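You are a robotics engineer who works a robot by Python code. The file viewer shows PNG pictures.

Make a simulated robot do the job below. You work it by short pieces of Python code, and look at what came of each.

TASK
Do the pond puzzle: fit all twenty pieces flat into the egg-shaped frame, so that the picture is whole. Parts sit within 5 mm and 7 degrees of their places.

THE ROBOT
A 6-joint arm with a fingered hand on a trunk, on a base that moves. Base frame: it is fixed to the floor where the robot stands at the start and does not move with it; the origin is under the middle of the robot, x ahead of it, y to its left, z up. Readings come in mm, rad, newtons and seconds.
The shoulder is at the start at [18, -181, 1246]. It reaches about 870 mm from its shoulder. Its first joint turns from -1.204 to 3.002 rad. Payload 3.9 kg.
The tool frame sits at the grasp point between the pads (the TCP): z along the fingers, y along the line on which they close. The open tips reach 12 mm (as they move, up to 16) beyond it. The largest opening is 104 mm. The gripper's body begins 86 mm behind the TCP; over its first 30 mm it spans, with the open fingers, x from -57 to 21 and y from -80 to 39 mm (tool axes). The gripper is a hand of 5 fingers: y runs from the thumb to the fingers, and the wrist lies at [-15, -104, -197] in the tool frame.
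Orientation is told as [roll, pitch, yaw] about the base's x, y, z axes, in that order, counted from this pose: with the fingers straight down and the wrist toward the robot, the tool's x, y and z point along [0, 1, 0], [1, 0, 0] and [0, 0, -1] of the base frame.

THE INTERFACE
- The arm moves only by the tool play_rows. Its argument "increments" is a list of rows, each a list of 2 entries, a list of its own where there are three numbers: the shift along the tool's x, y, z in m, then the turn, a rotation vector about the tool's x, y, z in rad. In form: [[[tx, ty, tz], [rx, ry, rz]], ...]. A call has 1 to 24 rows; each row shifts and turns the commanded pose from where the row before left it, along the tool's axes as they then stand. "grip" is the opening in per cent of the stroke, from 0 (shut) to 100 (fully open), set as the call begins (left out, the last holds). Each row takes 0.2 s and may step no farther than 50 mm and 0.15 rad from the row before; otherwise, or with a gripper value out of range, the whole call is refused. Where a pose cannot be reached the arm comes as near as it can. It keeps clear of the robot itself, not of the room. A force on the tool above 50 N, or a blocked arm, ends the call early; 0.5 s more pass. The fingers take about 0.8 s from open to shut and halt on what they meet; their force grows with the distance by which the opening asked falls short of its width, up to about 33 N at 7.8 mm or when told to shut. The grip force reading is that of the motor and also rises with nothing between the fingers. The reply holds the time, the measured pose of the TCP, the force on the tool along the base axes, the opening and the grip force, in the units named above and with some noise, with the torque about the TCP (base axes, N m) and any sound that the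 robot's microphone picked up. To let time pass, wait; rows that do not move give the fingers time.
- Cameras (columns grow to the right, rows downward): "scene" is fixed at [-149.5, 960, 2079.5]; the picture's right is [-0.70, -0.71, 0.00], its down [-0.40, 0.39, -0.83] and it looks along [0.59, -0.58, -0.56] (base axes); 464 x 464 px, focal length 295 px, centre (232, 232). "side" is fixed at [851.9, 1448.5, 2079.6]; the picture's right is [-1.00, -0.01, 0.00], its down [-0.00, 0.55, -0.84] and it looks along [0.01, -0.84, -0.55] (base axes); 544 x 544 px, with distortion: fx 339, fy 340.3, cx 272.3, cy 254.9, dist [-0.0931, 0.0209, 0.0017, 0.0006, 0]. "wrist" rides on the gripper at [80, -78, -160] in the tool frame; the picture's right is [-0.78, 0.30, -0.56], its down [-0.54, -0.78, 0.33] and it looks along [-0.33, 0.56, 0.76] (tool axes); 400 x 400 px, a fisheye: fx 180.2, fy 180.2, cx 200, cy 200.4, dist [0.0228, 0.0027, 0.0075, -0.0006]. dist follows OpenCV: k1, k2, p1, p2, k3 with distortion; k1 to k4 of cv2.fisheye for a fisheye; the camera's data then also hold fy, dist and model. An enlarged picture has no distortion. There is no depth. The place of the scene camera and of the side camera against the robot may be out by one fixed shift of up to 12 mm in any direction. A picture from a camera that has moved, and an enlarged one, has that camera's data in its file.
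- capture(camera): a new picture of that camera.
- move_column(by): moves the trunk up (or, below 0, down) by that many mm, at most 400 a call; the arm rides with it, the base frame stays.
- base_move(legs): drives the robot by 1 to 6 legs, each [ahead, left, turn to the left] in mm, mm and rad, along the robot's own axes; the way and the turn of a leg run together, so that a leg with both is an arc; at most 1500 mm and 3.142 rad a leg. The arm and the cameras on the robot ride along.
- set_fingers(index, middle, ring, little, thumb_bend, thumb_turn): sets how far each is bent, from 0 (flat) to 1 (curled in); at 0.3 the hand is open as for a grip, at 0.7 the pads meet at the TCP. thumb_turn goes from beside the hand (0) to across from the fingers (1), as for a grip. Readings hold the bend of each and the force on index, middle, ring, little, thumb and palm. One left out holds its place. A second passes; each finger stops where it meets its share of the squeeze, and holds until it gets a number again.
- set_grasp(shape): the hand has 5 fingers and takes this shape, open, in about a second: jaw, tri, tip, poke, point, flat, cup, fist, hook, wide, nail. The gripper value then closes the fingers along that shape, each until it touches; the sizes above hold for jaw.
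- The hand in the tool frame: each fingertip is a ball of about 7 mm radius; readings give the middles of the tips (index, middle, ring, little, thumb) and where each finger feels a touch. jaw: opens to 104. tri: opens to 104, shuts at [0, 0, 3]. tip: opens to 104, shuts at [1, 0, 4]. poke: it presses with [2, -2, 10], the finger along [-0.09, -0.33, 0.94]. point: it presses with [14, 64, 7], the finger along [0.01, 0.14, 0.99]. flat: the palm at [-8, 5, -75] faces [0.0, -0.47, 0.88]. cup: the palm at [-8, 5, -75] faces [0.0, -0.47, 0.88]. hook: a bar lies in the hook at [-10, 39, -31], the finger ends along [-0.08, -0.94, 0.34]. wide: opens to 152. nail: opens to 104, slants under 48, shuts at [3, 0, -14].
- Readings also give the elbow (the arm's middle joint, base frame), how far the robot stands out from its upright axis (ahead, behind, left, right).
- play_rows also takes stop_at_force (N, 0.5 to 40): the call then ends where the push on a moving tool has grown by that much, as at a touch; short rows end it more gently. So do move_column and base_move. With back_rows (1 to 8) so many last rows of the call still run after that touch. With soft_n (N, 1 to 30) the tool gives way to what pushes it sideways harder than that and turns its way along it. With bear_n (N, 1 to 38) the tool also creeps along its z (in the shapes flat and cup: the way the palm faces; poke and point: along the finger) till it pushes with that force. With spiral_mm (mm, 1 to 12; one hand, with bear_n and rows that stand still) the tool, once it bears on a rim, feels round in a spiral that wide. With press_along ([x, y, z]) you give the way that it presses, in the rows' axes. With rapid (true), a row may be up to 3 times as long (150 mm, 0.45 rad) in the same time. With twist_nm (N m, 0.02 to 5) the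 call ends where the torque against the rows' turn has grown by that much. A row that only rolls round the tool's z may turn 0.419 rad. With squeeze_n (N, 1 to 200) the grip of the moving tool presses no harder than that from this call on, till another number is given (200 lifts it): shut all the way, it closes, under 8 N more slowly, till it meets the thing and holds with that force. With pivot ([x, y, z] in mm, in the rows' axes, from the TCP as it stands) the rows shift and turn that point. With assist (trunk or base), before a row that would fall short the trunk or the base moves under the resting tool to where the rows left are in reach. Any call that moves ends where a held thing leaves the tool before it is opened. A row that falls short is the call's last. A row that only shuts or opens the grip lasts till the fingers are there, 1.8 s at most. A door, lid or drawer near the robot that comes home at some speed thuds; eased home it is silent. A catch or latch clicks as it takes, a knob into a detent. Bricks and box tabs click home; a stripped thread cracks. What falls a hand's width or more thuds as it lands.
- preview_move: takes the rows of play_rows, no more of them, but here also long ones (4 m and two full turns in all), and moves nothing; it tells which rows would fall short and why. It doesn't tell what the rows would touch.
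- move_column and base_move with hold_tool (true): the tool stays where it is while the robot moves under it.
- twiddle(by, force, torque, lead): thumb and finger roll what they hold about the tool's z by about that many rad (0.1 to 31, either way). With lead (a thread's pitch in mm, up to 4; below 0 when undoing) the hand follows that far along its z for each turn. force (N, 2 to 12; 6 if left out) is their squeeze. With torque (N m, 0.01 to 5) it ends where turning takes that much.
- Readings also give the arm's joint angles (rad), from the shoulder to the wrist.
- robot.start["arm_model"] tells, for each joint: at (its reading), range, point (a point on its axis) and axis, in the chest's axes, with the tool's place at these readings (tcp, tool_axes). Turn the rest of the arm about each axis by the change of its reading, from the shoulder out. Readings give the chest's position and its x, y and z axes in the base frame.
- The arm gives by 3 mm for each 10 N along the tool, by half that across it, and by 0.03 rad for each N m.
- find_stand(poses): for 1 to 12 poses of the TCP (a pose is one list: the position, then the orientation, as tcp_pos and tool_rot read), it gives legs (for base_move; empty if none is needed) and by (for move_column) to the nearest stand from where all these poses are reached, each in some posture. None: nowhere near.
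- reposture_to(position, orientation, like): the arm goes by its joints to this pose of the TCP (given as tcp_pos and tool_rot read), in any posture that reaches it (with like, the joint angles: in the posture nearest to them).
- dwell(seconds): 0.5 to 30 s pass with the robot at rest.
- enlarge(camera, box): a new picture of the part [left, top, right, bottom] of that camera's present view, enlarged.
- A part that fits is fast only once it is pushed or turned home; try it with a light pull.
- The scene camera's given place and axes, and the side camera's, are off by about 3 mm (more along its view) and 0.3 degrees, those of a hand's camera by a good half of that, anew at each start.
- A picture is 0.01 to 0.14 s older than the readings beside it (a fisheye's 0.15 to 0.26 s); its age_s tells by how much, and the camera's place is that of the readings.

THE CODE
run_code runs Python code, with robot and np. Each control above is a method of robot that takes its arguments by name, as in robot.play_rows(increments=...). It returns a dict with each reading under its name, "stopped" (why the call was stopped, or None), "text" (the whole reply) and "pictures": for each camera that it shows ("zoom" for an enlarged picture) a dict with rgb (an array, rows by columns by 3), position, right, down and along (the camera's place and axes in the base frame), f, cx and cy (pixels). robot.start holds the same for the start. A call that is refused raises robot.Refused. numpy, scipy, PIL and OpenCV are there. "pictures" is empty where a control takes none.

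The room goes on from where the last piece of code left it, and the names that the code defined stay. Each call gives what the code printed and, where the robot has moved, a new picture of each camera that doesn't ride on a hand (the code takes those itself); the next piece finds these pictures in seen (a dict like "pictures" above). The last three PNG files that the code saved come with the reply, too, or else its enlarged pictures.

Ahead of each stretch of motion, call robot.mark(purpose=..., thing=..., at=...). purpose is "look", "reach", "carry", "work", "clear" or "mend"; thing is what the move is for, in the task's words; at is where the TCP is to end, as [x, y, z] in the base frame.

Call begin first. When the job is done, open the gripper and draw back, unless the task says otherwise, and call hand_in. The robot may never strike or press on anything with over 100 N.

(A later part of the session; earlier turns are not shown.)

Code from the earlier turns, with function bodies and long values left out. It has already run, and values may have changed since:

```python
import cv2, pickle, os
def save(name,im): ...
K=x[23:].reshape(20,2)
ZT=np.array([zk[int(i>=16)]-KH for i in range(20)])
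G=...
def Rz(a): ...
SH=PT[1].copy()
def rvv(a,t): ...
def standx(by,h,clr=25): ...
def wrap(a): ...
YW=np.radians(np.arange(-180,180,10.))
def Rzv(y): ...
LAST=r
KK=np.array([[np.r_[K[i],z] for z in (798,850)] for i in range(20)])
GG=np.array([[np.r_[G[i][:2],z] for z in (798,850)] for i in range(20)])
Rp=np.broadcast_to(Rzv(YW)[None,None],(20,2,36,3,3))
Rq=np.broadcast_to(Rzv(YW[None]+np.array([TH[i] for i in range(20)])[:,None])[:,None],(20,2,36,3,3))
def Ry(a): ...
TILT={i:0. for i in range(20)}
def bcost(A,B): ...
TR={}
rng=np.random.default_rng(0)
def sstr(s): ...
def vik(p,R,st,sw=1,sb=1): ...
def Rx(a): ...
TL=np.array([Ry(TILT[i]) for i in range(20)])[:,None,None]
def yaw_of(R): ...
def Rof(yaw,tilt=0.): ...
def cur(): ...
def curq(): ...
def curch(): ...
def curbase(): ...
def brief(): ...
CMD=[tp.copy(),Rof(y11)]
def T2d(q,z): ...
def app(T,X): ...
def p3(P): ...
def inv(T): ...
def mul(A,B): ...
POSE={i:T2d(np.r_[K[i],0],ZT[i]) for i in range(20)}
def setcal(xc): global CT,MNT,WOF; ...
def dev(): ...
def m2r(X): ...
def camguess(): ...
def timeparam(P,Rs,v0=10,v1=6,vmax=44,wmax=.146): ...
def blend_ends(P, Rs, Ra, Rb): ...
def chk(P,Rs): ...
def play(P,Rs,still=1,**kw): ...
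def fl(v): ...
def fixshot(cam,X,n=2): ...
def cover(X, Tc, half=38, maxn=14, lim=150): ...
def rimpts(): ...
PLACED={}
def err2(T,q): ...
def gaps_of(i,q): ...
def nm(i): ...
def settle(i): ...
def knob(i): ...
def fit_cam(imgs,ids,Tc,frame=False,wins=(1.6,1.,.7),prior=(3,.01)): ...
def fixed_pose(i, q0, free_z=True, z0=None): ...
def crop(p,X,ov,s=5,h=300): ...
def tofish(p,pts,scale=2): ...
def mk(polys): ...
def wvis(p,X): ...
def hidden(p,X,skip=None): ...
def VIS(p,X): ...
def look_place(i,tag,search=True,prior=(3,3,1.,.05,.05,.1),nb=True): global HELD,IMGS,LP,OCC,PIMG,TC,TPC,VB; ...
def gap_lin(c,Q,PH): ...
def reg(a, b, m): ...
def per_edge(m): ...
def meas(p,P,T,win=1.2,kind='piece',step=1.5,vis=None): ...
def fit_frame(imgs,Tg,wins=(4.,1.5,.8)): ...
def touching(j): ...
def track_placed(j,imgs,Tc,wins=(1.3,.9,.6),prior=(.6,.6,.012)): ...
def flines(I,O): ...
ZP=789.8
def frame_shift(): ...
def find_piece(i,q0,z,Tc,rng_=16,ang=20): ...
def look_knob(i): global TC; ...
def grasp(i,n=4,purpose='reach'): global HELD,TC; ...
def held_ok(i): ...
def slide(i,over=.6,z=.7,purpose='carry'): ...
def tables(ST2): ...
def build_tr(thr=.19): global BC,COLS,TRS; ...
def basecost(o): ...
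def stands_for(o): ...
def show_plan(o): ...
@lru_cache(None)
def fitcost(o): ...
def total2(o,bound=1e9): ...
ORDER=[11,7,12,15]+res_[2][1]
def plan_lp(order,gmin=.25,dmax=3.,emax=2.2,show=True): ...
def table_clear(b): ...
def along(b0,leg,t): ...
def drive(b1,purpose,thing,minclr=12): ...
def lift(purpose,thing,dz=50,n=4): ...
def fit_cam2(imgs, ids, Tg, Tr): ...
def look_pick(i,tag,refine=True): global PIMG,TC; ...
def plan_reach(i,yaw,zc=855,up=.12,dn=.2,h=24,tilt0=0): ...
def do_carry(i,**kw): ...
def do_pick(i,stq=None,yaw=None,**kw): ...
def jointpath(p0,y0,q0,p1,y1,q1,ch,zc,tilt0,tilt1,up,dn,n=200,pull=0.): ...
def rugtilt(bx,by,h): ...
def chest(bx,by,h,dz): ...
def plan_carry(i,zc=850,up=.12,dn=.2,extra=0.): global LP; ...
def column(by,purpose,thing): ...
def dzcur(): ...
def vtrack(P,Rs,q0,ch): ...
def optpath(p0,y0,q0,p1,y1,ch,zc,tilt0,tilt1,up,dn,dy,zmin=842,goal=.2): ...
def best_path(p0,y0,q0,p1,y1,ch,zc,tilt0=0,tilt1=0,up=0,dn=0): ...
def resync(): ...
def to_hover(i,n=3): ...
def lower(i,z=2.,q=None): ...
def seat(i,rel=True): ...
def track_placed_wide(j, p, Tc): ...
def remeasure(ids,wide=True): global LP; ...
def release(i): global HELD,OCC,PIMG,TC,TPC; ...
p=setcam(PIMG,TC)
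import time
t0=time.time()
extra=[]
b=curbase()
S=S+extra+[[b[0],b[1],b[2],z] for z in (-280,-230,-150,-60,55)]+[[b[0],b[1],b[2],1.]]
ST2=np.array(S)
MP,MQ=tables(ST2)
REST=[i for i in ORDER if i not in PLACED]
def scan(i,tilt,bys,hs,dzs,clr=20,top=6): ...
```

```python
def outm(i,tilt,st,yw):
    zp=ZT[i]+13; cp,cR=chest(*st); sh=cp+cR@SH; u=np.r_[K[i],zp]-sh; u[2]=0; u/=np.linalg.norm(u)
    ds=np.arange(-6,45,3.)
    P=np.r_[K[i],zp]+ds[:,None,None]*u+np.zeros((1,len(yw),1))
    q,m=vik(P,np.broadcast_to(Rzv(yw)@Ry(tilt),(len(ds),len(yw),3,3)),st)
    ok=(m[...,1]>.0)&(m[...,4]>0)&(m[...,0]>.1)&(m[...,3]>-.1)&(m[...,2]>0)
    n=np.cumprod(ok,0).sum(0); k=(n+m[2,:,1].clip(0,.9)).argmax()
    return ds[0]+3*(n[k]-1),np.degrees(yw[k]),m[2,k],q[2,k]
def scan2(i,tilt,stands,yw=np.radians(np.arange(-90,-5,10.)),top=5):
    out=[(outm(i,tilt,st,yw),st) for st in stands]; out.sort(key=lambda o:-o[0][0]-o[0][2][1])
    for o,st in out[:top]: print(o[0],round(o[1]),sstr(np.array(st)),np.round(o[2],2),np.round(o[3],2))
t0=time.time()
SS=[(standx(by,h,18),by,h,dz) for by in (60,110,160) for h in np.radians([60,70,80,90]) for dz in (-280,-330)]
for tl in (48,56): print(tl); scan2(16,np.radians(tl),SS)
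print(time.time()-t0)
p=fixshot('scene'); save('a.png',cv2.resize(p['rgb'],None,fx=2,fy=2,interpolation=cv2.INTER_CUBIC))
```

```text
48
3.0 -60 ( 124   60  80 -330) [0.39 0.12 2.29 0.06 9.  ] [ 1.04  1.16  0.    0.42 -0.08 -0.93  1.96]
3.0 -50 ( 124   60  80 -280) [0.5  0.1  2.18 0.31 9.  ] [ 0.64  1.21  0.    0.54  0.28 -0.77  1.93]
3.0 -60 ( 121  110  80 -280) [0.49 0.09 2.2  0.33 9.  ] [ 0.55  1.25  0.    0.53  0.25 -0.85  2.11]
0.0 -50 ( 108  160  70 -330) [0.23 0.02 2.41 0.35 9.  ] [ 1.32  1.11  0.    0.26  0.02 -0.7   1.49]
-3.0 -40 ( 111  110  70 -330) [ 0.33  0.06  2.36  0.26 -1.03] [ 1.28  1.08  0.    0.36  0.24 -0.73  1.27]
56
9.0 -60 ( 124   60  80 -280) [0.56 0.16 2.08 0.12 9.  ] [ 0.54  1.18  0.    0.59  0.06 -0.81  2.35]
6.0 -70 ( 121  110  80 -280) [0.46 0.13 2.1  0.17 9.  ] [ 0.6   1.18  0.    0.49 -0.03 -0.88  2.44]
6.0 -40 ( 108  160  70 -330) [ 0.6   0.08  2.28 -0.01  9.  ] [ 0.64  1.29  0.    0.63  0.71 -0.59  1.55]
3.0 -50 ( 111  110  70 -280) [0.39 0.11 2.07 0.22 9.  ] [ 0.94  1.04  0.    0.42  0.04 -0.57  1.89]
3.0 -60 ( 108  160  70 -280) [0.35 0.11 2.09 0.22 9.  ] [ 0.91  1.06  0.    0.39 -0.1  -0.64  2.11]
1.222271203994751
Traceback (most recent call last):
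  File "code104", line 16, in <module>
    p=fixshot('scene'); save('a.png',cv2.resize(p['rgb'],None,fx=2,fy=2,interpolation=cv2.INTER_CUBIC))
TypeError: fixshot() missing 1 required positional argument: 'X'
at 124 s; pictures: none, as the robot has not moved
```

```python
a=robot.enlarge(camera='scene',box=[220,190,440,410])['pictures']['zoom']; b=robot.enlarge(camera='side',box=[250,190,520,460])['pictures']['zoom']
def pin(p,X):
    d=np.asarray(X,float)-np.array(p['position']); z=d@np.array(p['along']); return np.stack([p['cx']+p['f']*(d@np.array(p['right']))/z,p['cy']+p['f']*(d@np.array(p['down']))/z],-1)
def ov(p,curves,s=2):
    im=cv2.resize(np.ascontiguousarray(p['rgb']),None,fx=s,fy=s,interpolation=cv2.INTER_CUBIC)
    for c in curves: cv2.polylines(im,[np.round((pin(p,c)+.5)*s-.5).astype(np.int32)],True,(255,0,255),1,cv2.LINE_AA)
    return im
th=np.linspace(0,2*np.pi,40); circ=lambda x,y,r,z:np.c_[x+r*np.cos(th),y+r*np.sin(th),z+0*th]
cv_=[circ(400,-420,284,0),circ(400,-420,284,200),circ(-29,191,284,100),circ(723,-353,20,0),circ(723,-353,20,979)]
save('a.png',ov(a,cv_)); save('b.png',ov(b,cv_)); print(a['rgb'].shape)
```

```text
(464, 464, 3)
at 124 s; pictures: a.png, b.png
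```

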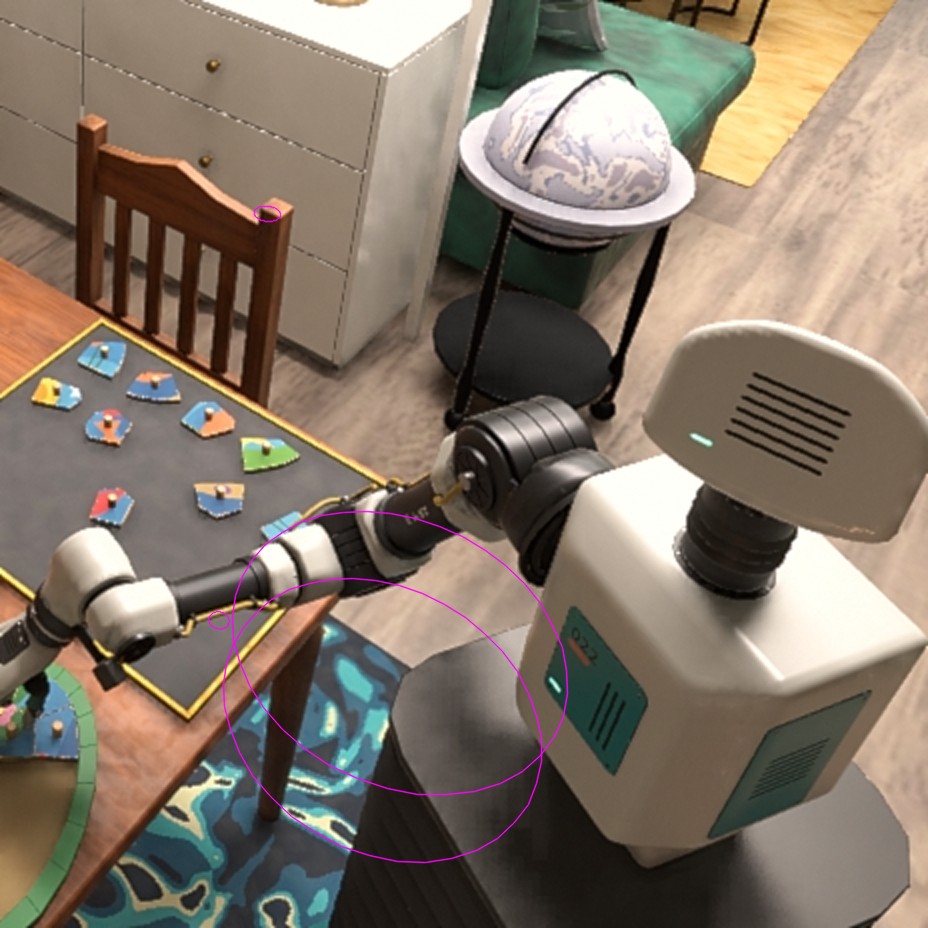

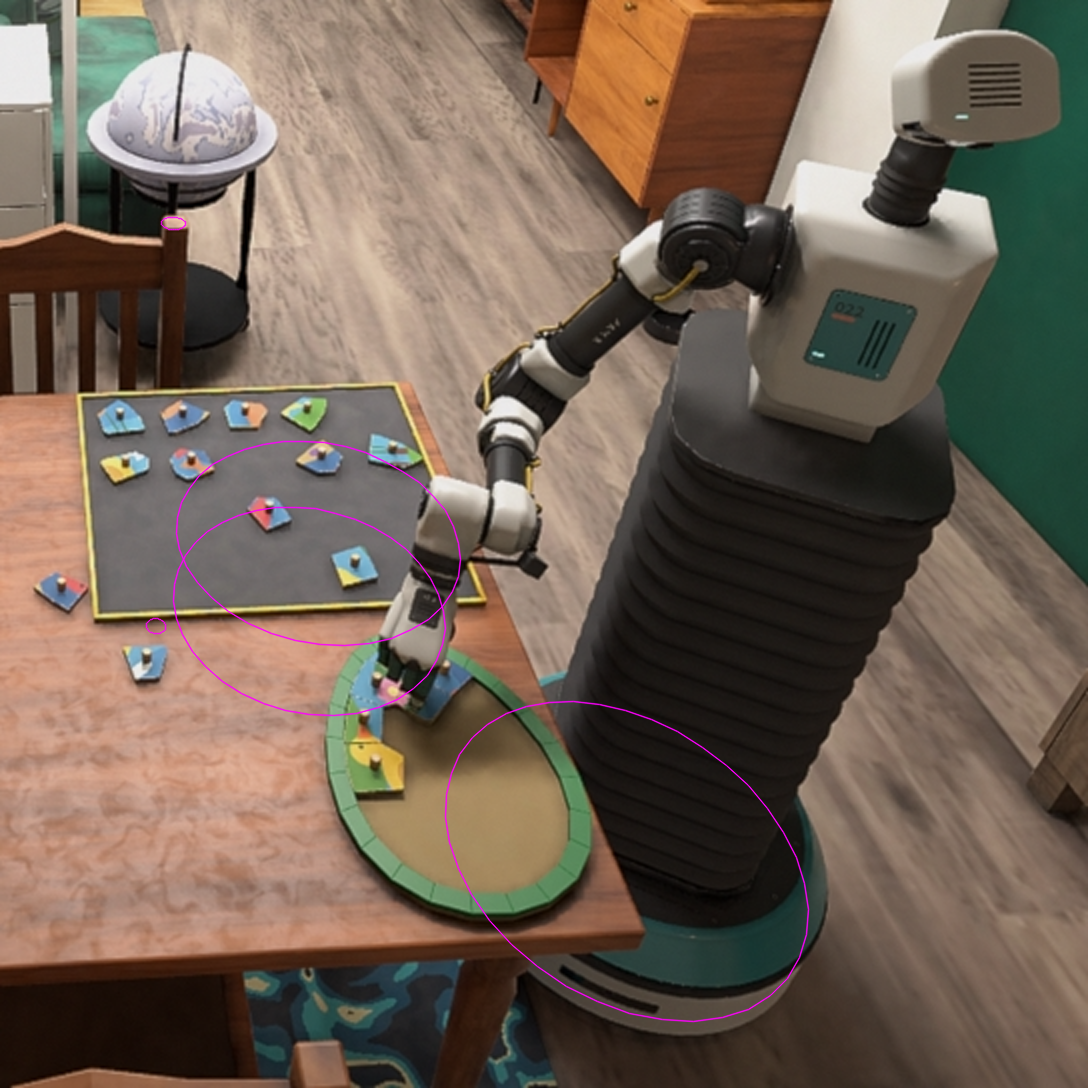

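```python
print(LAST['fingertips'])
t0=time.time()
YA=np.radians(np.arange(-100,110,10.))
SS19=[(standx(by,h,20),by,h,dz) for by in (250,310) for h in np.radians([65,75,85]) for dz in (-200,-280)]
SS19=[s for s in SS19 if table_clear(s[:3])[1]>8]
for tl in (-35,-25,-15,0,10,18,25): print('19 tilt',tl); scan2(19,np.radians(tl),SS19,YA,top=2)
for tl in (-60,-50): print('16 front tilt',tl); scan2(16,np.radians(tl),SS,YA,top=2)
def chest_flat(bx,by,h,dz): return Rz(h)@np.array([-20.7-.109*dz,-6.8,1246.8+dz])+[bx,by,0],Rz(h)@Ry(.0324-.000425*dz)@Rx(.0031)
_ch=chest; chest=chest_flat
SC=[(400,-415,h,dz) for h in np.radians([90,105,120]) for dz in (-200,-280)]
for tl in (-25,0,20): print('16 corner tilt',tl); scan2(16,np.radians(tl),SC,YA,top=2)
chest=_ch
print(time.time()-t0)
```

```text
[[0.0, 21.3, 4.6], [-7.4, -4.8, -50.9], [-24.4, -5.9, -56.6], [-37.0, -7.9, -63.6], [0.0, -21.8, 2.6]]
19 tilt -35
30.0 50 ( 101  310  75 -280) [0.96 0.18 2.25 0.42 9.  ] [ 0.47  1.3   0.    0.99  0.71 -0.99 -0.22]
24.0 60 ( 105  250  75 -280) [0.84 0.34 2.11 0.24 9.  ] [ 0.82  1.12  0.    0.88  0.59 -1.03 -0.55]
19 tilt -25
12.0 40 ( 101  310  75 -280) [0.68 0.26 2.21 0.43 9.  ] [ 0.95  1.14  0.    0.71  0.46 -1.13 -0.3 ]
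12.0 40 ( 116  250  85 -200) [0.73 0.14 2.18 1.12 9.  ] [ 0.32  1.28  0.    0.76  0.77 -0.9   0.04]
19 tilt -15
3.0 50 ( 113  310  85 -200) [0.56 0.04 2.48 1.73 9.  ] [-0.12  1.51  0.    0.6   1.79 -0.73 -0.5 ]
0.0 20 ( 116  250  85 -280) [0.4  0.08 2.38 0.77 9.  ] [ 1.15  1.18  0.    0.43  0.23 -1.14  0.06]
19 tilt 0
0.0 -10 ( 113  310  85 -200) [0.35 0.02 2.24 1.28 9.  ] [ 0.76  1.23  0.    0.38  0.46 -1.05  0.7 ]
0.0 10 ( 116  250  85 -280) [0.28 0.   2.48 0.98 9.  ] [ 1.3   1.21  0.    0.32  0.27 -1.11  0.21]
19 tilt 10
6.0 -20 ( 116  250  85 -280) [0.63 0.11 2.32 0.59 9.  ] [ 0.74  1.29  0.    0.67  0.5  -1.26  1.05]
3.0 -10 ( 116  250  85 -200) [0.54 0.11 2.18 1.14 9.  ] [ 0.56  1.24  0.    0.58  0.65 -1.02  0.91]
19 tilt 18
12.0 -30 ( 101  310  75 -280) [0.67 0.27 2.19 0.39 9.  ] [ 0.91  1.14  0.    0.71  0.31 -1.25  1.17]
12.0 -30 ( 116  250  85 -200) [0.74 0.15 2.18 1.11 9.  ] [ 0.27  1.28  0.    0.77  0.67 -1.08  1.52]
19 tilt 25
27.0 -40 ( 101  310  75 -280) [0.74 0.27 2.16 0.28 9.  ] [ 0.65  1.2   0.    0.89  0.41 -1.27  1.55]
18.0 -30 ( 105  250  75 -280) [0.73 0.37 2.1  0.25 9.  ] [ 0.93  1.06  0.    0.76  0.26 -1.21  1.3 ]
16 front tilt -60
9.0 60 ( 124   60  80 -280) [0.61 0.11 2.15 0.24 9.  ] [ 0.53  1.22  0.    0.64  0.39 -0.53 -0.49]
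6.0 70 ( 108  160  70 -330) [0.65 0.1  2.3  0.03 9.  ] [ 0.78  1.27  0.    0.68  0.92 -0.61 -1.23]
16 front tilt -50
0.0 60 ( 121  110  80 -280) [0.46 0.03 2.32 0.57 9.  ] [ 0.67  1.3   0.    0.5   0.8  -0.62 -0.88]
0.0 70 ( 118  160  80 -330) [0.39 0.01 2.6  0.67 9.  ] [ 0.35  1.55  0.    0.43  1.65 -0.65 -1.4 ]
16 corner tilt -25
30.0 80 ( 400 -415 105 -280) [0.84 0.27 2.23 0.26 9.  ] [ 0.75  1.23  0.    0.98  0.69 -1.17 -0.28]
24.0 80 ( 400 -415 105 -200) [0.87 0.32 2.05 0.76 9.  ] [ 0.61  1.14  0.    0.9   0.67 -1.   -0.26]
16 corner tilt 0
9.0 30 ( 400 -415 105 -280) [0.53 0.29 2.3  0.53 9.  ] [ 1.26  1.03  0.    0.57  0.13 -1.28  0.45]
3.0 40 ( 400 -415 105 -200) [0.5  0.22 2.13 1.03 9.  ] [ 1.03  1.03  0.    0.54  0.36 -1.09  0.33]
16 corner tilt 20
36.0 0 ( 400 -415 105 -280) [0.65 0.33 2.16 0.14 9.  ] [ 0.75  1.18  0.    0.97  0.4  -1.36  1.35]
30.0 10 ( 400 -415 105 -200) [0.91 0.31 2.06 0.75 9.  ] [ 0.5   1.17  0.    0.94  0.57 -1.1   1.29]
5.479248762130737
at 124 s; pictures: none, as the robot has not moved
```

```python
print(KK.shape,GG.shape,Rp.shape,Rq.shape,TL.shape,KK[19],GG[19],np.degrees(YW[:3]))
def tab1(i,tilt,Kxy=None):
    Kxy=K[i] if Kxy is None else Kxy
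    kk=KK[i].copy(); kk[:,:2]=Kxy
    P=np.broadcast_to(np.r_[kk,GG[i]][:,None],(4,36,3)); T=Ry(tilt)
    R=np.stack([Rzv(YW)@T]*2+[Rzv(YW+G[i][2])@T]*2)
    mp=np.zeros((len(ST2),36),np.float32); mq=mp.copy()
    for k,st in enumerate(ST2):
        m=vik(P,R,tuple(st),1)[1].min(2); mp[k]=m[:2].min(0); mq[k]=m[2:].min(0)
    return mp,mq
t0=time.time()
T19={tl:tab1(19,np.radians(tl)) for tl in (-32,24)}
K16=np.array([975.,185.])
MP[16],MQ[16]=tab1(16,0.,K16)
print(time.time()-t0)
for tl in T19:
    MP[19],MQ[19]=T19[tl]; build_tr(); print('tilt',tl); show_plan(REST)
```

```text
(20, 2, 3) (20, 2, 3) (20, 2, 36, 3, 3) (20, 2, 36, 3, 3) (20, 1, 1, 3, 3) [[1008.8   431.78  793.  ]
 [1008.8   431.78  825.  ]] [[491.45 485.63 798.  ]
 [491.45 485.63 850.  ]] [-180. -170. -160.]
44.537343978881836
tilt -32
19 ( 104  320  80 -270) (  -7  400  93   55) 0.21 20 -119 0.0
17 ( 105  250  80   55) (-123   50  80   55) 0.33 -20 165 0.62
8          =                    =           0.32 -180 -115 0.61
16 ( 114  100  80  -60) (-126  100  80   55) 0.15 0 54 0.6
10          =           ( -79  100  65   55) 0.41 -70 -161 0.2
1          =           ( -69  150  80   55) 0.34 -50 23 0.54
18 ( 114  100  80   55)          =           0.41 70 56 0.57
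6          =                    =           0.24 -180 -41 0.03
5 ( 101  100  65   55) ( -79  100  65   55) 0.26 70 -37 0.19
3          =           ( -85  200  65   55) 0.3 160 -130 0.46
14          =                    =           0.28 160 -106 0.63
2 (  32  150  50   55) ( -91  200  50   55) 0.32 100 0 0.0
9          =           ( 114  100  80   55) 0.27 -170 -168 0.0
0          =           ( 114  100  80  -60) 0.28 -100 -102 0.0
tilt 24
19 ( 104  320  80 -270) ( 119  300  93   55) 0.24 -60 -119 0.0
17          =           (-123   50  80   55) 0.28 -50 165 0.62
8          =                    =           0.32 -180 -115 0.61
16 ( 114  100  80  -60) (-126  100  80   55) 0.15 0 54 0.6
10          =           ( -79  100  65   55) 0.41 -70 -161 0.2
1          =           ( -69  150  80   55) 0.34 -50 23 0.54
18 ( 114  100  80   55)          =           0.41 70 56 0.57
6          =                    =           0.24 -180 -41 0.03
5 ( 101  100  65   55) ( -79  100  65   55) 0.26 70 -37 0.19
3          =           ( -85  200  65   55) 0.3 160 -130 0.46
14          =                    =           0.28 160 -106 0.63
2 (  32  150  50   55) ( -91  200  50   55) 0.32 100 0 0.0
9          =           ( 114  100  80   55) 0.27 -170 -168 0.0
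0          =           ( 114  100  80  -60) 0.28 -100 -102 0.0
at 124 s; pictures: none, as the robot has not moved
```

```python
t0=time.time()
def both(i,tilt,stp,stq,spare=12):
    yw=np.radians(np.arange(-180,180,10.)); T=Ry(tilt); zp=ZT[i]+13; cp,cR=chest(*stp); u=np.r_[K[i],0]-(cp+cR@SH)*[1,1,0]; u/=np.linalg.norm(u)
    P=np.array([np.r_[K[i],zp],np.r_[K[i],zp+30],np.r_[K[i],zp]+u*spare])[:,None]; q,m=vik(np.broadcast_to(P,(3,36,3)),np.broadcast_to(Rzv(yw)@T,(3,36,3,3)),stp); m=m.min(2); mp=np.where(m[2]>0,m[:2].min(0),-1)
    out=[]
    for s in stq:
        P=np.array([np.r_[G[i][:2],800],np.r_[G[i][:2],840]])[:,None]; mq=vik(np.broadcast_to(P,(2,36,3)),np.broadcast_to(Rzv(yw+G[i][2])@T,(2,36,3,3)),s)[1].min((0,2))
        mm=np.minimum(mp,mq); k=mm.argmax(); out.append((mm[k],np.degrees(yw[k]),mp[k],mq[k],s[3]))
    return max(out)
res=[]
for tl in (-35,-30,22,28):
    for by in (240,290,340):
        for h in np.radians([62,72,82]):
            bx=standx(by,h,20)
            if table_clear((bx,by,h))[1]<10: continue
            for dz in (-200,-260):
                res.append((both(19,np.radians(tl),(bx,by,h,dz),[(bx,by,h,z) for z in (0,90)]),tl,(bx,by,np.degrees(h),dz)))
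res.sort(key=lambda r:-r[0][0])
for r in res[:12]: print(np.round(r[0],2),r[1],np.round(r[2]))
print(time.time()-t0)
```

```text
[  0.1  -70.     0.1    0.17   0.  ] 28 [ 107.  340.   82. -260.]
[  0.04 -60.     0.04   0.17   0.  ] 22 [ 107.  340.   82. -260.]
[-0.08 20.    0.03 -0.08  0.  ] -30 [ 107.  340.   82. -260.]
[-0.08 70.    0.34 -0.08 90.  ] -35 [ 103.  240.   72. -260.]
[-0.09 20.    0.11 -0.09  0.  ] -35 [ 107.  340.   82. -260.]
[ -0.1  -60.     0.27  -0.1   90.  ] 28 [ 110.  290.   82. -200.]
[ -0.1  -60.     0.19  -0.1   90.  ] 28 [ 110.  290.   82. -260.]
[-0.11 90.    0.   -0.11 90.  ] -35 [ 113.  240.   82. -260.]
[ -0.12 -50.     0.17  -0.12  90.  ] 22 [ 110.  290.   82. -260.]
[-0.12 80.    0.23 -0.12 90.  ] -35 [ 100.  290.   72. -260.]
[ -0.17 -50.     0.32  -0.17  90.  ] 28 [ 113.  240.   82. -200.]
[ -0.17 -50.     0.29  -0.17  90.  ] 28 [ 113.  240.   82. -260.]
2.3114876747131348
at 124 s; pictures: none, as the robot has not moved
```

```python
def pickm(i,tilt,stp,spare=12,Kxy=None):
    Kxy=K[i] if Kxy is None else Kxy
    T=Ry(tilt); zp=ZT[i]+13; cp,cR=chest(*stp); u=np.r_[Kxy,0]-(cp+cR@SH)*[1,1,0]; u/=np.linalg.norm(u)
    P=np.array([np.r_[Kxy,zp],np.r_[Kxy,zp+30],np.r_[Kxy,zp]+u*spare])[:,None]; q,m=vik(np.broadcast_to(P,(3,36,3)),np.broadcast_to(Rzv(YW)@T,(3,36,3,3)),stp); m=m.min(2); return np.where(m[2]>0,m[:2].min(0),-1)
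PS=np.array([(standx(by,h,20),by,h,dz) for by in (240,280,320,360) for h in np.radians([58,65,72,79]) for dz in (-220,-260)]); PS=PS[[table_clear(s[:3])[1]>8 for s in PS]]
nxt=None
# value of the rest of the plan from each stand
v=np.zeros(len(ST2))
for b in REST[:0:-1]: v=(TR[b]+v[None]).min(1)
c0=bcost(ST2[-1:],PS)[0]; C=bcost(PS,ST2)
for tl in T19:
    mq=T19[tl][1]; out=[]
    for a,st in enumerate(PS):
        mp=pickm(19,np.radians(tl),tuple(st)); m=np.minimum(mp[None],mq); k=m.argmax(1); mm=m.max(1)
        tot=np.where(mm>.2,c0[a]+C[a]+v+6*np.clip(.35-mm,0,None),1e3); j=tot.argmin(); out.append((tot[j],a,j,k[j],mp[k[j]],mq[j,k[j]]))
    out.sort()
    for o in out[:5]: print(tl,round(o[0],2),sstr(PS[o[1]]),sstr(ST2[o[2]]),np.degrees(YW[o[3]]).round(),np.round(o[4:],2))
```

```text
-32 32.17 ( 105  320  79 -220) ( -33  550  80   55) 30.0 [0.23 0.21]
-32 32.33 (  96  360  72 -260) ( -33  550  80   55) 30.0 [0.32 0.21]
-32 32.34 (  98  320  72 -220) (-153  550  80   55) 60.0 [0.27 0.24]
-32 32.4 ( 107  280  79 -260) ( -33  550  80   55) 30.0 [0.29 0.21]
-32 32.41 ( 101  280  72 -260) (-190  450  93   55) 60.0 [0.33 0.32]
24 30.37 ( 105  320  79 -260) ( 119  300  93   55) -60.0 [0.27 0.29]
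24 30.93 (  96  360  72 -220) ( 116  350  93   55) -50.0 [0.32 0.32]
24 31.06 ( 107  280  79 -260) ( 119  300  93    0) -50.0 [0.31 0.26]
24 31.13 (  96  360  72 -260) ( 116  350  93   55) -50.0 [0.34 0.32]
24 31.25 ( 105  320  79 -220) ( 119  300  93    0) -50.0 [0.21 0.26]
at 124 s; pictures: none, as the robot has not moved
```

```python
TILT[19]=np.radians(24); MP[19],MQ[19]=T19[24]
r=lift('clear',nm(13),dz=50); brief()
Tg=camguess(); IMGS=cover(rimpts(),Tg); TC,d,n,rs=fit_frame(IMGS,Tg); print(d,n,rs); OCC=[(j,POSE[j]) for j in PLACED]
remeasure([13,7,15,4,12,11])
```

```text
t 125.5 tcp [460.6, 439.6, 855.2] rot [-0.008, 0.021, 1.133] F [-0.1, 0.3, -0.2] open 27.0 gf 0.1 ff [0.1, 0.1, 0.1, 0.0, 0.1, 0.1] base [-28.7, 191.2, 1.133] q [0.002, 0.578, 0.0, 1.965, 0.485, -1.269, 0.225]
[-3.22 -3.15 -2.61  0.02 -0.02 -0.  ] [343, 376, 178] 0.07200737902510923
13 moved [ 0.42 -0.26 -0.13] 96 0.016 vs nominal [ 0.63 -0.29 -0.59] {7: 0.37, 11: 0.66, 12: 0.59}
7 moved [0.65 0.01 1.3 ] 38 0.01 vs nominal [ 0.99 -1.26 -0.42] {11: 1.22, 13: 1.33, 15: 0.65, -1: -1.04}
15 no fit
4 moved [ 2.15  1.92 -1.11] 33 0.03 vs nominal [ 2.81  1.35 -0.51] {15: 2.06, -1: -2.77}
12 moved [ 0.28 -0.08 -0.42] 136 0.078 vs nominal [ 0.07  1.   -0.8 ] {11: 0.98, 13: 0.28, -1: 1.09}
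11 moved [ 0.37 -0.36 -0.5 ] 118 0.04 vs nominal [-0.07 -0.46 -1.01] {7: 1.06, 12: 1.2, 13: 1.07, -1: -0.18}
clearances {19: 1.5, 17: 1.94, 8: 2.0, 16: 2.0, 10: 1.85, 1: 1.7, 18: 1.74, 6: 1.17, 5: 1.9, 3: 1.43, 14: 2.0, 2: 1.26, 9: 1.6, 0: 0.86} slack 0.0
at 126 s; pictures: scene, side, 1009_zoom.png, 1011_zoom.png, 1012_zoom.png
```

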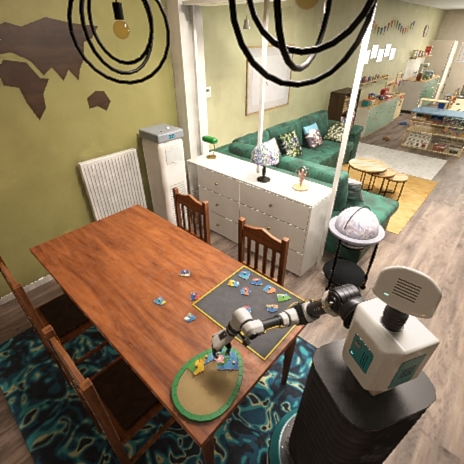

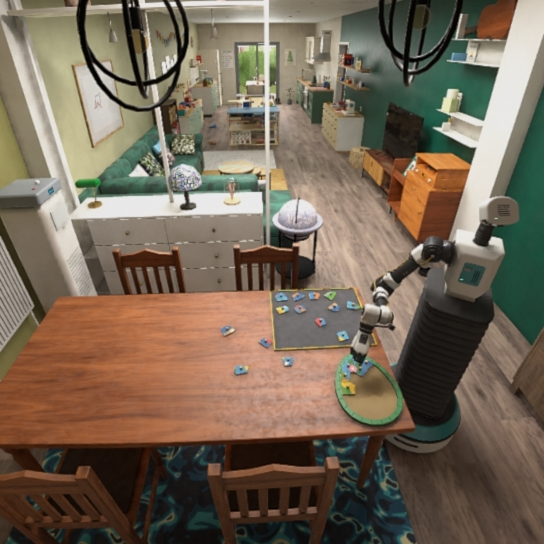

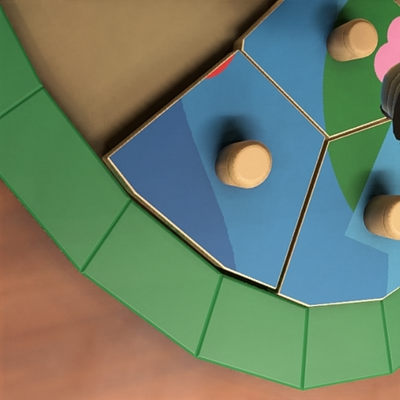

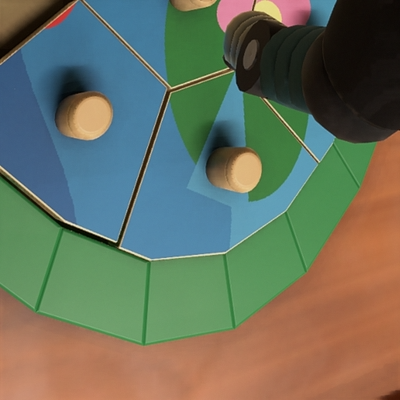

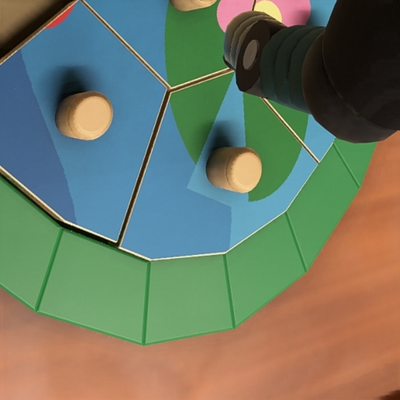

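```python
def setpl(j,e):
    PLACED[j]=G[j]+np.array([e[0],e[1],np.radians(e[2])]); POSE[j]=T2d(PLACED[j],ZP)
setpl(4,(.42,-.73,-.09)); setpl(7,(-.6,-.7,-.45)); setpl(13,(.21,-.03,-.46)); setpl(12,(-.15,1.08,-.4)); setpl(11,(-.4,-.15,-.5))
for j in PLACED: print(j,err2(POSE[j],G[j]),gaps_of(j,PLACED[j]))
LP=plan_lp(ORDER)
h=np.radians(72); st=(standx(355,h,22),355,h); print(st,table_clear(st))
for dz in (-200,-220,-240): print(dz,[(int(np.degrees(y)),round(float(v),2)) for y,v in zip(YW,pickm(19,TILT[19],st+(dz,))) if v>.1])
q,m=vik(np.r_[K[19],ZT[19]+13+24+220],Rof(np.radians(-50),TILT[19]),st+(0,)); print(q,m)
```

```text
11 [-0.4  -0.15 -0.5 ] {7: 0.5, 12: 1.07, 13: 1.11, -1: 0.21}
7 [-0.6  -0.7  -0.45] {11: 0.5, 13: 0.08, 15: 0.9, -1: 0.63}
12 [-0.15  1.08 -0.4 ] {11: 1.07, 13: 0.39, -1: 1.18}
15 [-0.95 -0.02 -1.47] {4: -0.06, 7: 0.9, -1: 0.37}
4 [ 0.42 -0.73 -0.09] {15: -0.06, -1: 0.05}
13 [ 0.21 -0.03 -0.46] {7: 0.08, 11: 1.11, 12: 0.39}
clearances {19: 1.02, 17: 1.64, 8: 2.0, 16: 2.0, 10: 1.6, 1: 1.64, 18: 2.0, 6: 1.2, 5: 1.48, 3: 1.36, 14: 2.0, 2: 1.3, 9: 1.6, 0: 1.02} slack 0.0
(np.float64(93.96652190648678), 355, np.float64(1.2566370614359172)) (np.float64(22.0), np.float64(80.27039209514516))
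-200 [(-40, 0.29), (-29, 0.25)]
-220 [(-40, 0.3), (-29, 0.24), (-20, 0.18)]
-240 [(-50, 0.33), (-40, 0.3), (-29, 0.22), (-20, 0.15)]
[ 1.3   0.92  0.    0.08 -0.3  -0.95  1.49] [ 0.05 -0.07  2.23  3.71 -1.05]
at 126 s; pictures: none, as the robot has not moved
```

```python
h=np.radians(73); st=(standx(335,h,22),335,h)
for dz in (-200,-220,-240): print(dz,[(int(np.degrees(y)),round(float(v),2)) for y,v in zip(YW,pickm(19,TILT[19],st+(dz,))) if v>.1])
ok=drive(st,'reach',nm(19)); print(resync()); brief()
b=tuple(curbase())
for dz in (-200,-220,-240): print(dz,[(int(np.degrees(y)),round(float(v),2)) for y,v in zip(YW,pickm(19,TILT[19],b+(dz,))) if v>.1])
print(curch(), chest(*b,dzcur()))
```

```text
-200 [(-29, 0.27)]
-220 [(-40, 0.32), (-29, 0.25), (-20, 0.19)]
-240 [(-40, 0.31), (-29, 0.24), (-20, 0.17)]
drive [179.16 -64.87   0.14] clear table/legs [22. 93.] tcp y range 440.0 650.0 z 855.0
STOPPED: stopped in leg 1: the robot was blocked (the scanner: something stands in the base's way); the commanded pose is now the measured one
landed [ 89.   325.3    1.26] off [-7.06 -9.7  -0.86] clear [ 29. 105.] dev [ 2.58 -1.38  3.6   5.08 -3.77 -9.96]
time: 131.4
tcp_pos: [546.4, 630.2, 858.0]
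tool_rot: [-0.009, 0.017, 1.249]
contact_force: [0.2, 0.0, -0.2]
moment: [0.0, -0.01, 0.01]
opening: 27.0
grip_force: 0.0
shape: tip
bend: [0.58, 0.93, 0.95, 0.96, 0.6, 1.0]
finger forces: [0.0, 0.0, 0.0, 0.0, 0.1, 0.1]
fingertips: [[0.0, 21.3, 4.6], [-9.4, -4.0, -47.1], [-25.7, -7.3, -55.7], [-36.5, -8.2, -61.8], [0.0, -21.8, 2.6]]
joint angles: [-0.009, 0.599, 0.0, 1.972, 0.494, -1.26, 0.246]
elbow: [447.8, 249.4, 972.2]
trunk travel left (down, up): [-351.0, 107.0]
robot x, y, heading: [89.0, 325.3, 1.259]
stands out: [477.0, 298.0, 289.0, 422.0]
chest position: [53.2, 297.0, 1248.0]
chest axes: [[0.3082, 0.9511, -0.0185], [-0.9512, 0.3078, -0.0194], [-0.0127, 0.0236, 0.9996]]
stops so far: 1
stopped in leg 1: the robot was blocked (the scanner: something stands in the base's way); the commanded pose is now the measured one
[-2.58  1.38 -3.6 ]
t 131.4 tcp [546.4, 630.2, 858.0] rot [-0.009, 0.017, 1.249] F [0.2, 0.0, -0.2] open 27.0 gf 0.0 ff [0.0, 0.0, 0.0, 0.0, 0.1, 0.1] base [89.0, 325.3, 1.259] q [-0.009, 0.599, 0.0, 1.972, 0.494, -1.26, 0.246]
-200 []
-220 []
-240 []
(array([  53.2,  297. , 1248. ]), array([[ 0.31, -0.95, -0.01],
       [ 0.95,  0.31,  0.02],
       [-0.02, -0.02,  1.  ]])) (array([  55.97,  294.45, 1250.57]), array([[ 0.31, -0.95, -0.01],
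       [ 0.95,  0.31,  0.02],
       [-0.02, -0.02,  1.  ]]))
at 131 s; pictures: scene, side
```

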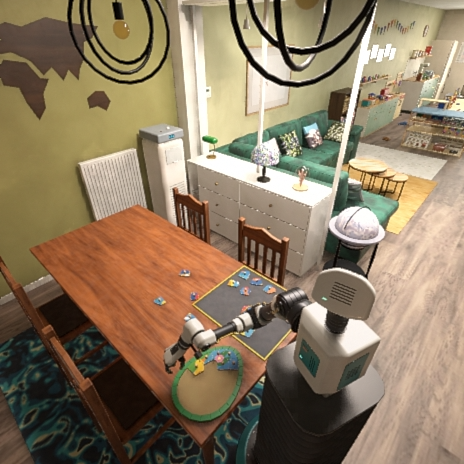

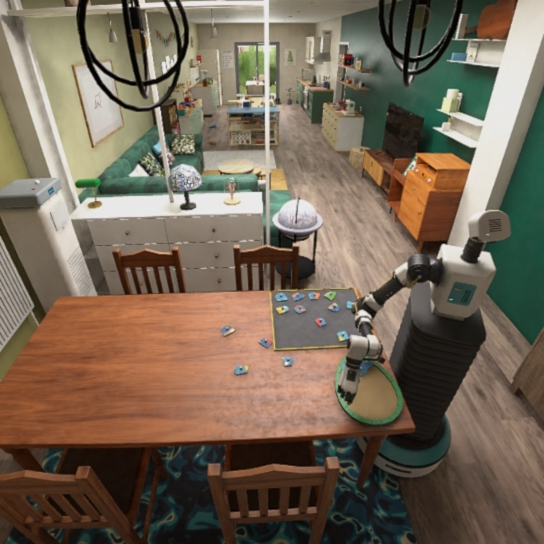

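```python
b=tuple(curbase()); off=curch()[0]-chest(*b,dzcur())[0]; print(off)
def chz(dz):
    c=chest(*curbase(),dz); return (c[0]+curch()[0]-chest(*curbase(),dzcur())[0],c[1])
_c=chest
def pickm2(i,tilt,ch,spare=12,Kxy=None,yw=None):
    Kxy=K[i] if Kxy is None else Kxy; yw=YW if yw is None else yw; n=len(yw)
    T=Ry(tilt); zp=ZT[i]+13; cp,cR=ch; k=m2r(np.r_[Kxy,zp]); u=(k-(cp+cR@SH))*[1,1,0]; u/=np.linalg.norm(u)
    P=np.array([k,k+[0,0,30],k+u*spare])[:,None]; q,m=vik(np.broadcast_to(P,(3,n,3)),np.broadcast_to(Rzv(yw)@T,(3,n,3,3)),ch); mm=m.min(2); return np.where(mm[2]>0,mm[:2].min(0),-1),m[0],q[0]
yw=np.radians(np.arange(-80,-10,5.))
for tl in (24,27,30,33):
    for dz in (-210,-240):
        mm,m,q=pickm2(19,np.radians(tl),chz(dz),yw=yw); print(tl,dz,[(int(round(np.degrees(y))),round(float(v),2)) for y,v in zip(yw,mm) if v>.1])
print(WOF, m2r(knob(19)), knob(19))
```

```text
[-2.77  2.55 -2.57]
24 -210 []
24 -240 []
27 -210 []
27 -240 [(-45, 0.33), (-40, 0.32), (-35, 0.3), (-30, 0.27), (-25, 0.24), (-20, 0.21)]
30 -210 [(-45, 0.34), (-40, 0.32), (-35, 0.3), (-30, 0.26), (-25, 0.23)]
30 -240 [(-50, 0.37), (-45, 0.36), (-40, 0.32), (-35, 0.28), (-30, 0.24), (-25, 0.21), (-20, 0.18)]
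33 -210 [(-55, 0.37), (-50, 0.37), (-45, 0.36), (-40, 0.31), (-35, 0.27), (-30, 0.23), (-25, 0.2), (-20, 0.18)]
33 -240 [(-60, 0.39), (-55, 0.39), (-50, 0.37), (-45, 0.34), (-40, 0.28), (-35, 0.23), (-30, 0.18), (-25, 0.14), (-20, 0.13), (-15, 0.14)]
(array([[ 1.,  0.,  0.],
       [-0.,  1.,  0.],
       [-0., -0.,  1.]]), array([-0.27,  3.18, -0.49])) [1007.64  432.03  781.78] [1008.79  432.61  780.9 ]
at 131 s; pictures: none, as the robot has not moved
```

```python
TILT[19]=np.radians(30)
def placem(i,tilt,st,yaws):
    n=len(yaws); P=np.array([m2r(np.r_[G[i][:2],800]),m2r(np.r_[G[i][:2],845])])[:,None]
    return vik(np.broadcast_to(P,(2,n,3)),np.broadcast_to(Rzv(yaws+G[i][2])@Ry(tilt),(2,n,3,3)),st)[1].min((0,2))
yws=np.radians([-50,-45,-40])
res=[]
for by in (300,330,360,400):
    for h in np.radians([72,80,88,96]):
        for clr in (32,70):
            for dz in (-60,0,60):
                s=(standx(by,h,clr),by,h,dz); res.append((placem(19,TILT[19],s,yws),s,pickm(17,0.,s).max()))
res.sort(key=lambda r:-r[0][1])
for r in res[:14]: print(r[0].round(2),sstr(np.array(r[1])),round(r[2],2),round(table_clear(r[1][:3])[1]))
R=Rof(np.radians(-45),TILT[19]); k=m2r(knob(19)); u=(k-(curch()[0]+curch()[1]@SH))*[1,1,0]; u/=np.linalg.norm(u)
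for back in (20,40,60):
    p=k-u*back+[0,0,13+24+15]
    print(back,vik(p+[0,0,225],R,curch()),vik(p,R,chz(-225)))
```

```text
[0.33 0.35 0.31] (  63  400  96   60) -1.0 76
[0.29 0.33 0.31] ( 101  400  96   60) -1.0 46
[0.29 0.23 0.16] ( 103  360  96   60) 0.02 70
[0.26 0.21 0.16] (  65  360  96   60) -1.0 98
[0.09 0.2  0.22] ( 105  330  96    0) -0.24 90
[0.11 0.19 0.21] (  67  330  96    0) -0.17 117
[0.22 0.14 0.07] ( 107  300  96    0) -0.2 112
[-1.    0.14  0.18] (  99  400  88    0) -0.21 47
[-0.02  0.13  0.17] (  61  400  88    0) -1.0 77
[0.19 0.12 0.06] ( 105  330  96   60) 0.04 90
[0.18 0.12 0.06] (  69  300  96    0) -0.18 137
[0.16 0.11 0.06] (  67  330  96   60) -1.0 117
[ 0.17  0.08 -0.01] ( 103  330  88  -60) -1.0 91
[0.14 0.07 0.01] (  99  400  88   60) -1.0 47
20 (array([ 0.77,  1.02,  0.  ,  0.74,  0.13, -1.19,  1.59]), array([0.71, 0.41, 1.94, 2.93, 9.  ])) (array([ 0.5 ,  1.19,  0.  ,  1.  ,  0.41, -1.24,  1.76]), array([0.76, 0.31, 2.09, 0.68, 9.  ]))
40 (array([ 0.5 ,  1.12,  0.  ,  0.99,  0.31, -1.28,  1.74]), array([0.73, 0.41, 1.97, 2.85, 9.  ])) (array([-0.13,  1.55,  0.  ,  1.23,  0.84, -1.09,  2.17]), array([ 0.84, -0.1 ,  2.53,  1.57, -1.01]))
60 (array([ 0.2 ,  1.27,  0.  ,  1.19,  0.51, -1.29,  1.94]), array([0.72, 0.23, 2.14, 3.09, 9.  ])) (array([ 0.28,  1.25,  0.  ,  1.3 ,  0.54, -1.4 ,  1.97]), array([ 0.6 ,  0.26,  2.12,  0.72, -1.13]))
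at 131 s; pictures: none, as the robot has not moved
```

```python
def freepath(p1,y1,t0,t1,ch=None,dy=None,zmin=845,goal=.25,show=True):
    # one smooth curve from the present pose, no vertical ends
    ch=curch() if ch is None else ch; p0=CMD[0].copy(); y0=yaw_of(CMD[1]@Ry(-t0)); dy=wrap(y1-y0) if dy is None else dy; q0=curq()
    s=np.linspace(0,1,200); base=p0+(p1-p0)*s[:,None]; Bs=np.stack([27/4*s*(1-s)**2,27/4*s*s*(1-s)]); idx=np.linspace(0,199,28).astype(int); Rt=rvv(np.array([0,1.,0]),t0+(t1-t0)*s)
    def mkp(V,ii):
        O=np.einsum('nkc,kt->ntc',V,Bs[:,ii]); P=base[ii]+O[...,:3]; P[...,2]=np.maximum(P[...,2],np.minimum(base[ii,2],zmin))
        return P,Rzv(y0+dy*s[ii]+O[...,3])@Rt[ii]
    mu=np.zeros((2,4)); sg=np.tile([50,50,25,.3],(2,1)).astype(float); best=None
    for it in range(8):
        V=mu+sg*rng.standard_normal((140,2,4)); V[0]=mu
        if best is not None: V[1]=best[1]
        P,Rs=mkp(V,idx); Q,m=vtrack(P,Rs,q0,ch); mm=m.min(2); g=np.minimum(goal,np.maximum(mm[:,:1],.05)+s[idx]*.6)
        sc=-np.maximum(g-mm,0).max(1)-.3*np.maximum(g-mm,0).mean(1)-np.abs(np.diff(Q,axis=1)).sum((1,2))*.004-((V/[100,100,40,.8])**2).sum((1,2))*.006
        o=np.argsort(-sc)[:16]; mu=V[o].mean(0); sg=V[o].std(0)*1.15+[1,1,.5,.01]
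        if best is None or sc[o[0]]>best[0]: best=(sc[o[0]],V[o[0]].copy(),Q[o[0]],m[o[0]])
    P,Rs=mkp(best[1][None],np.arange(200)); R1=Rof(y1,t1)
    P,Rs=timeparam(P[0],blend_ends(P[0],Rs[0],CMD[1],R1),v0=12,v1=12); txt=chk(P,Rs).split('\n')[0]
    if show: print('path margin',best[3].min(0),'bend',best[1].round(1).tolist(),'rows',len(P),'turn',round(np.degrees(dy)),'q',best[2][-1],txt)
    return P,Rs,(best[3].min()>.05 and txt.startswith('every'))
Y19=np.radians(-47); DZ19=-235
R=Rof(Y19,TILT[19]); p1=k-u*10+[0,0,13+30]
for z in (0,-80,-160,DZ19): print(z,vik(p1+[0,0,z-DZ19],R,chz(z)))
P,Rs,ok=freepath(p1+[0,0,-DZ19],Y19,0,TILT[19]); print(ok)
```

```text
0 (array([ 0.96,  0.97,  0.  ,  0.54, -0.02, -1.11,  1.56]), array([0.5 , 0.31, 2.  , 3.12, 9.  ]))
-80 (array([ 0.86,  1.01,  0.  ,  0.67,  0.08, -1.17,  1.59]), array([0.64, 0.38, 1.99, 2.18, 9.  ]))
-160 (array([ 0.78,  1.06,  0.  ,  0.78,  0.17, -1.22,  1.63]), array([0.75, 0.4 , 2.  , 1.3 , 9.  ]))
-235 (array([ 0.69,  1.11,  0.  ,  0.87,  0.26, -1.24,  1.68]), array([0.77, 0.38, 2.04, 0.53, 9.  ]))
path margin [0.5  0.31 0.9  1.25 9.  ] bend [[11.7, 27.7, 0.3, -0.1], [21.6, 27.2, -3.4, -0.1]] rows 18 turn -119 q [ 0.97  0.97  0.    0.53 -0.03 -1.11  1.56] every row is in reach
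True
at 131 s; pictures: scene, side
```

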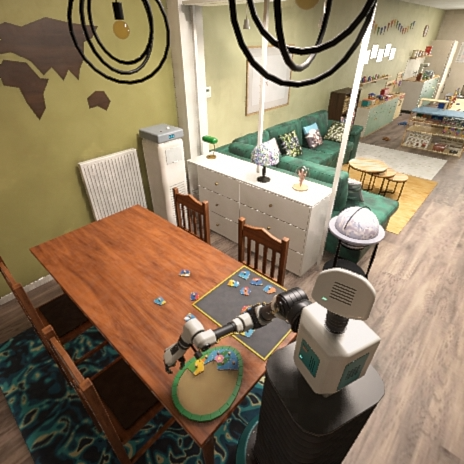

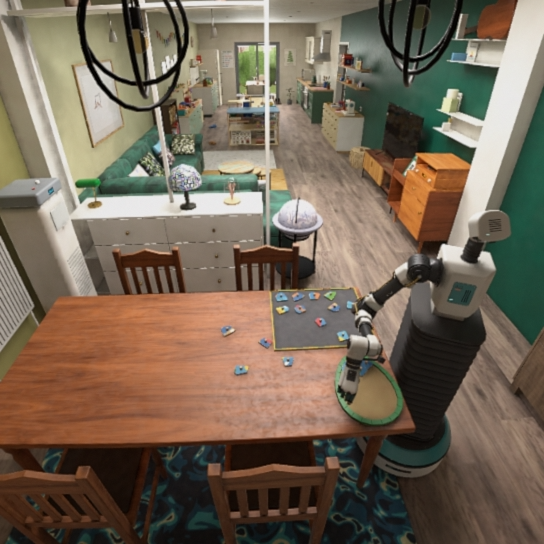

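```python
P[:,2]+=np.linspace(0,6,len(P))
robot.mark(purpose='reach',thing=nm(19),at=fl(k+[0,0,13])); r=play(P,Rs,still=1); brief(); print(dev(),dzcur())
if not r['stopped'] and np.linalg.norm(dev()[:3])<15:
    print(vik(cur()[0]+[0,0,DZ19],cur()[1],chz(DZ19)))
    r=column(DZ19-dzcur(),'reach',nm(19)); brief(); print(LAST['elbow'],curch()[0],LAST['fingertips'])
    w=robot.capture(camera='wrist')['pictures']['wrist']; save('b.png',cv2.resize(w['rgb'],None,fx=2,fy=2))
    print('knob in tool',app(inv(mul(WOF,cur()[::-1])),knob(19)))
```

```text
t 135.5 tcp [998.3, 430.2, 1059.2] rot [0.531, 0.001, -0.813] F [-0.3, -1.1, 0.5] open 27.0 gf 0.1 ff [0.0, 0.0, 0.0, 0.0, 0.0, 0.0] base [89.0, 325.3, 1.259] q [0.871, 0.995, 0.0, 0.649, 0.049, -1.157, 1.58]
[ 0.47  0.1  -6.58  5.8  -4.71  7.3 ] 1.0
(array([ 0.67,  1.12,  0.  ,  0.89,  0.29, -1.23,  1.69]), array([0.78, 0.37, 2.04, 0.53, 9.  ]))
column -236.0 tcp [1001.0, 437.8, 788.1] [0.437, -0.102, -0.801] cmd-expected [  3.17   7.7  -41.68] cmd-read [ -3.17  -7.7  277.68] travel [-115.0, 343.0] q [0.541, 1.229, 0.0, 1.021, 0.396, -1.246, 1.785]
t 138.9 tcp [1001.0, 437.8, 788.1] rot [0.437, -0.102, -0.801] F [1.5, 1.7, 30.5] open 31.0 gf 0.6 ff [30.1, 0.1, 0.0, 0.0, 1.7, 0.0] base [89.0, 325.4, 1.259] q [0.541, 1.229, 0.0, 1.021, 0.396, -1.246, 1.785]
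[601.3, 311.0, 889.0] [  75.9  368.1 1002.9] [[2.5, 20.0, 3.0], [-9.4, -4.0, -47.1], [-25.7, -7.3, -55.7], [-36.5, -8.2, -61.8], [0.9, -22.7, 2.9]]
knob in tool [-2.36  8.07  6.83]
at 139 s; pictures: scene, side, b.png
```

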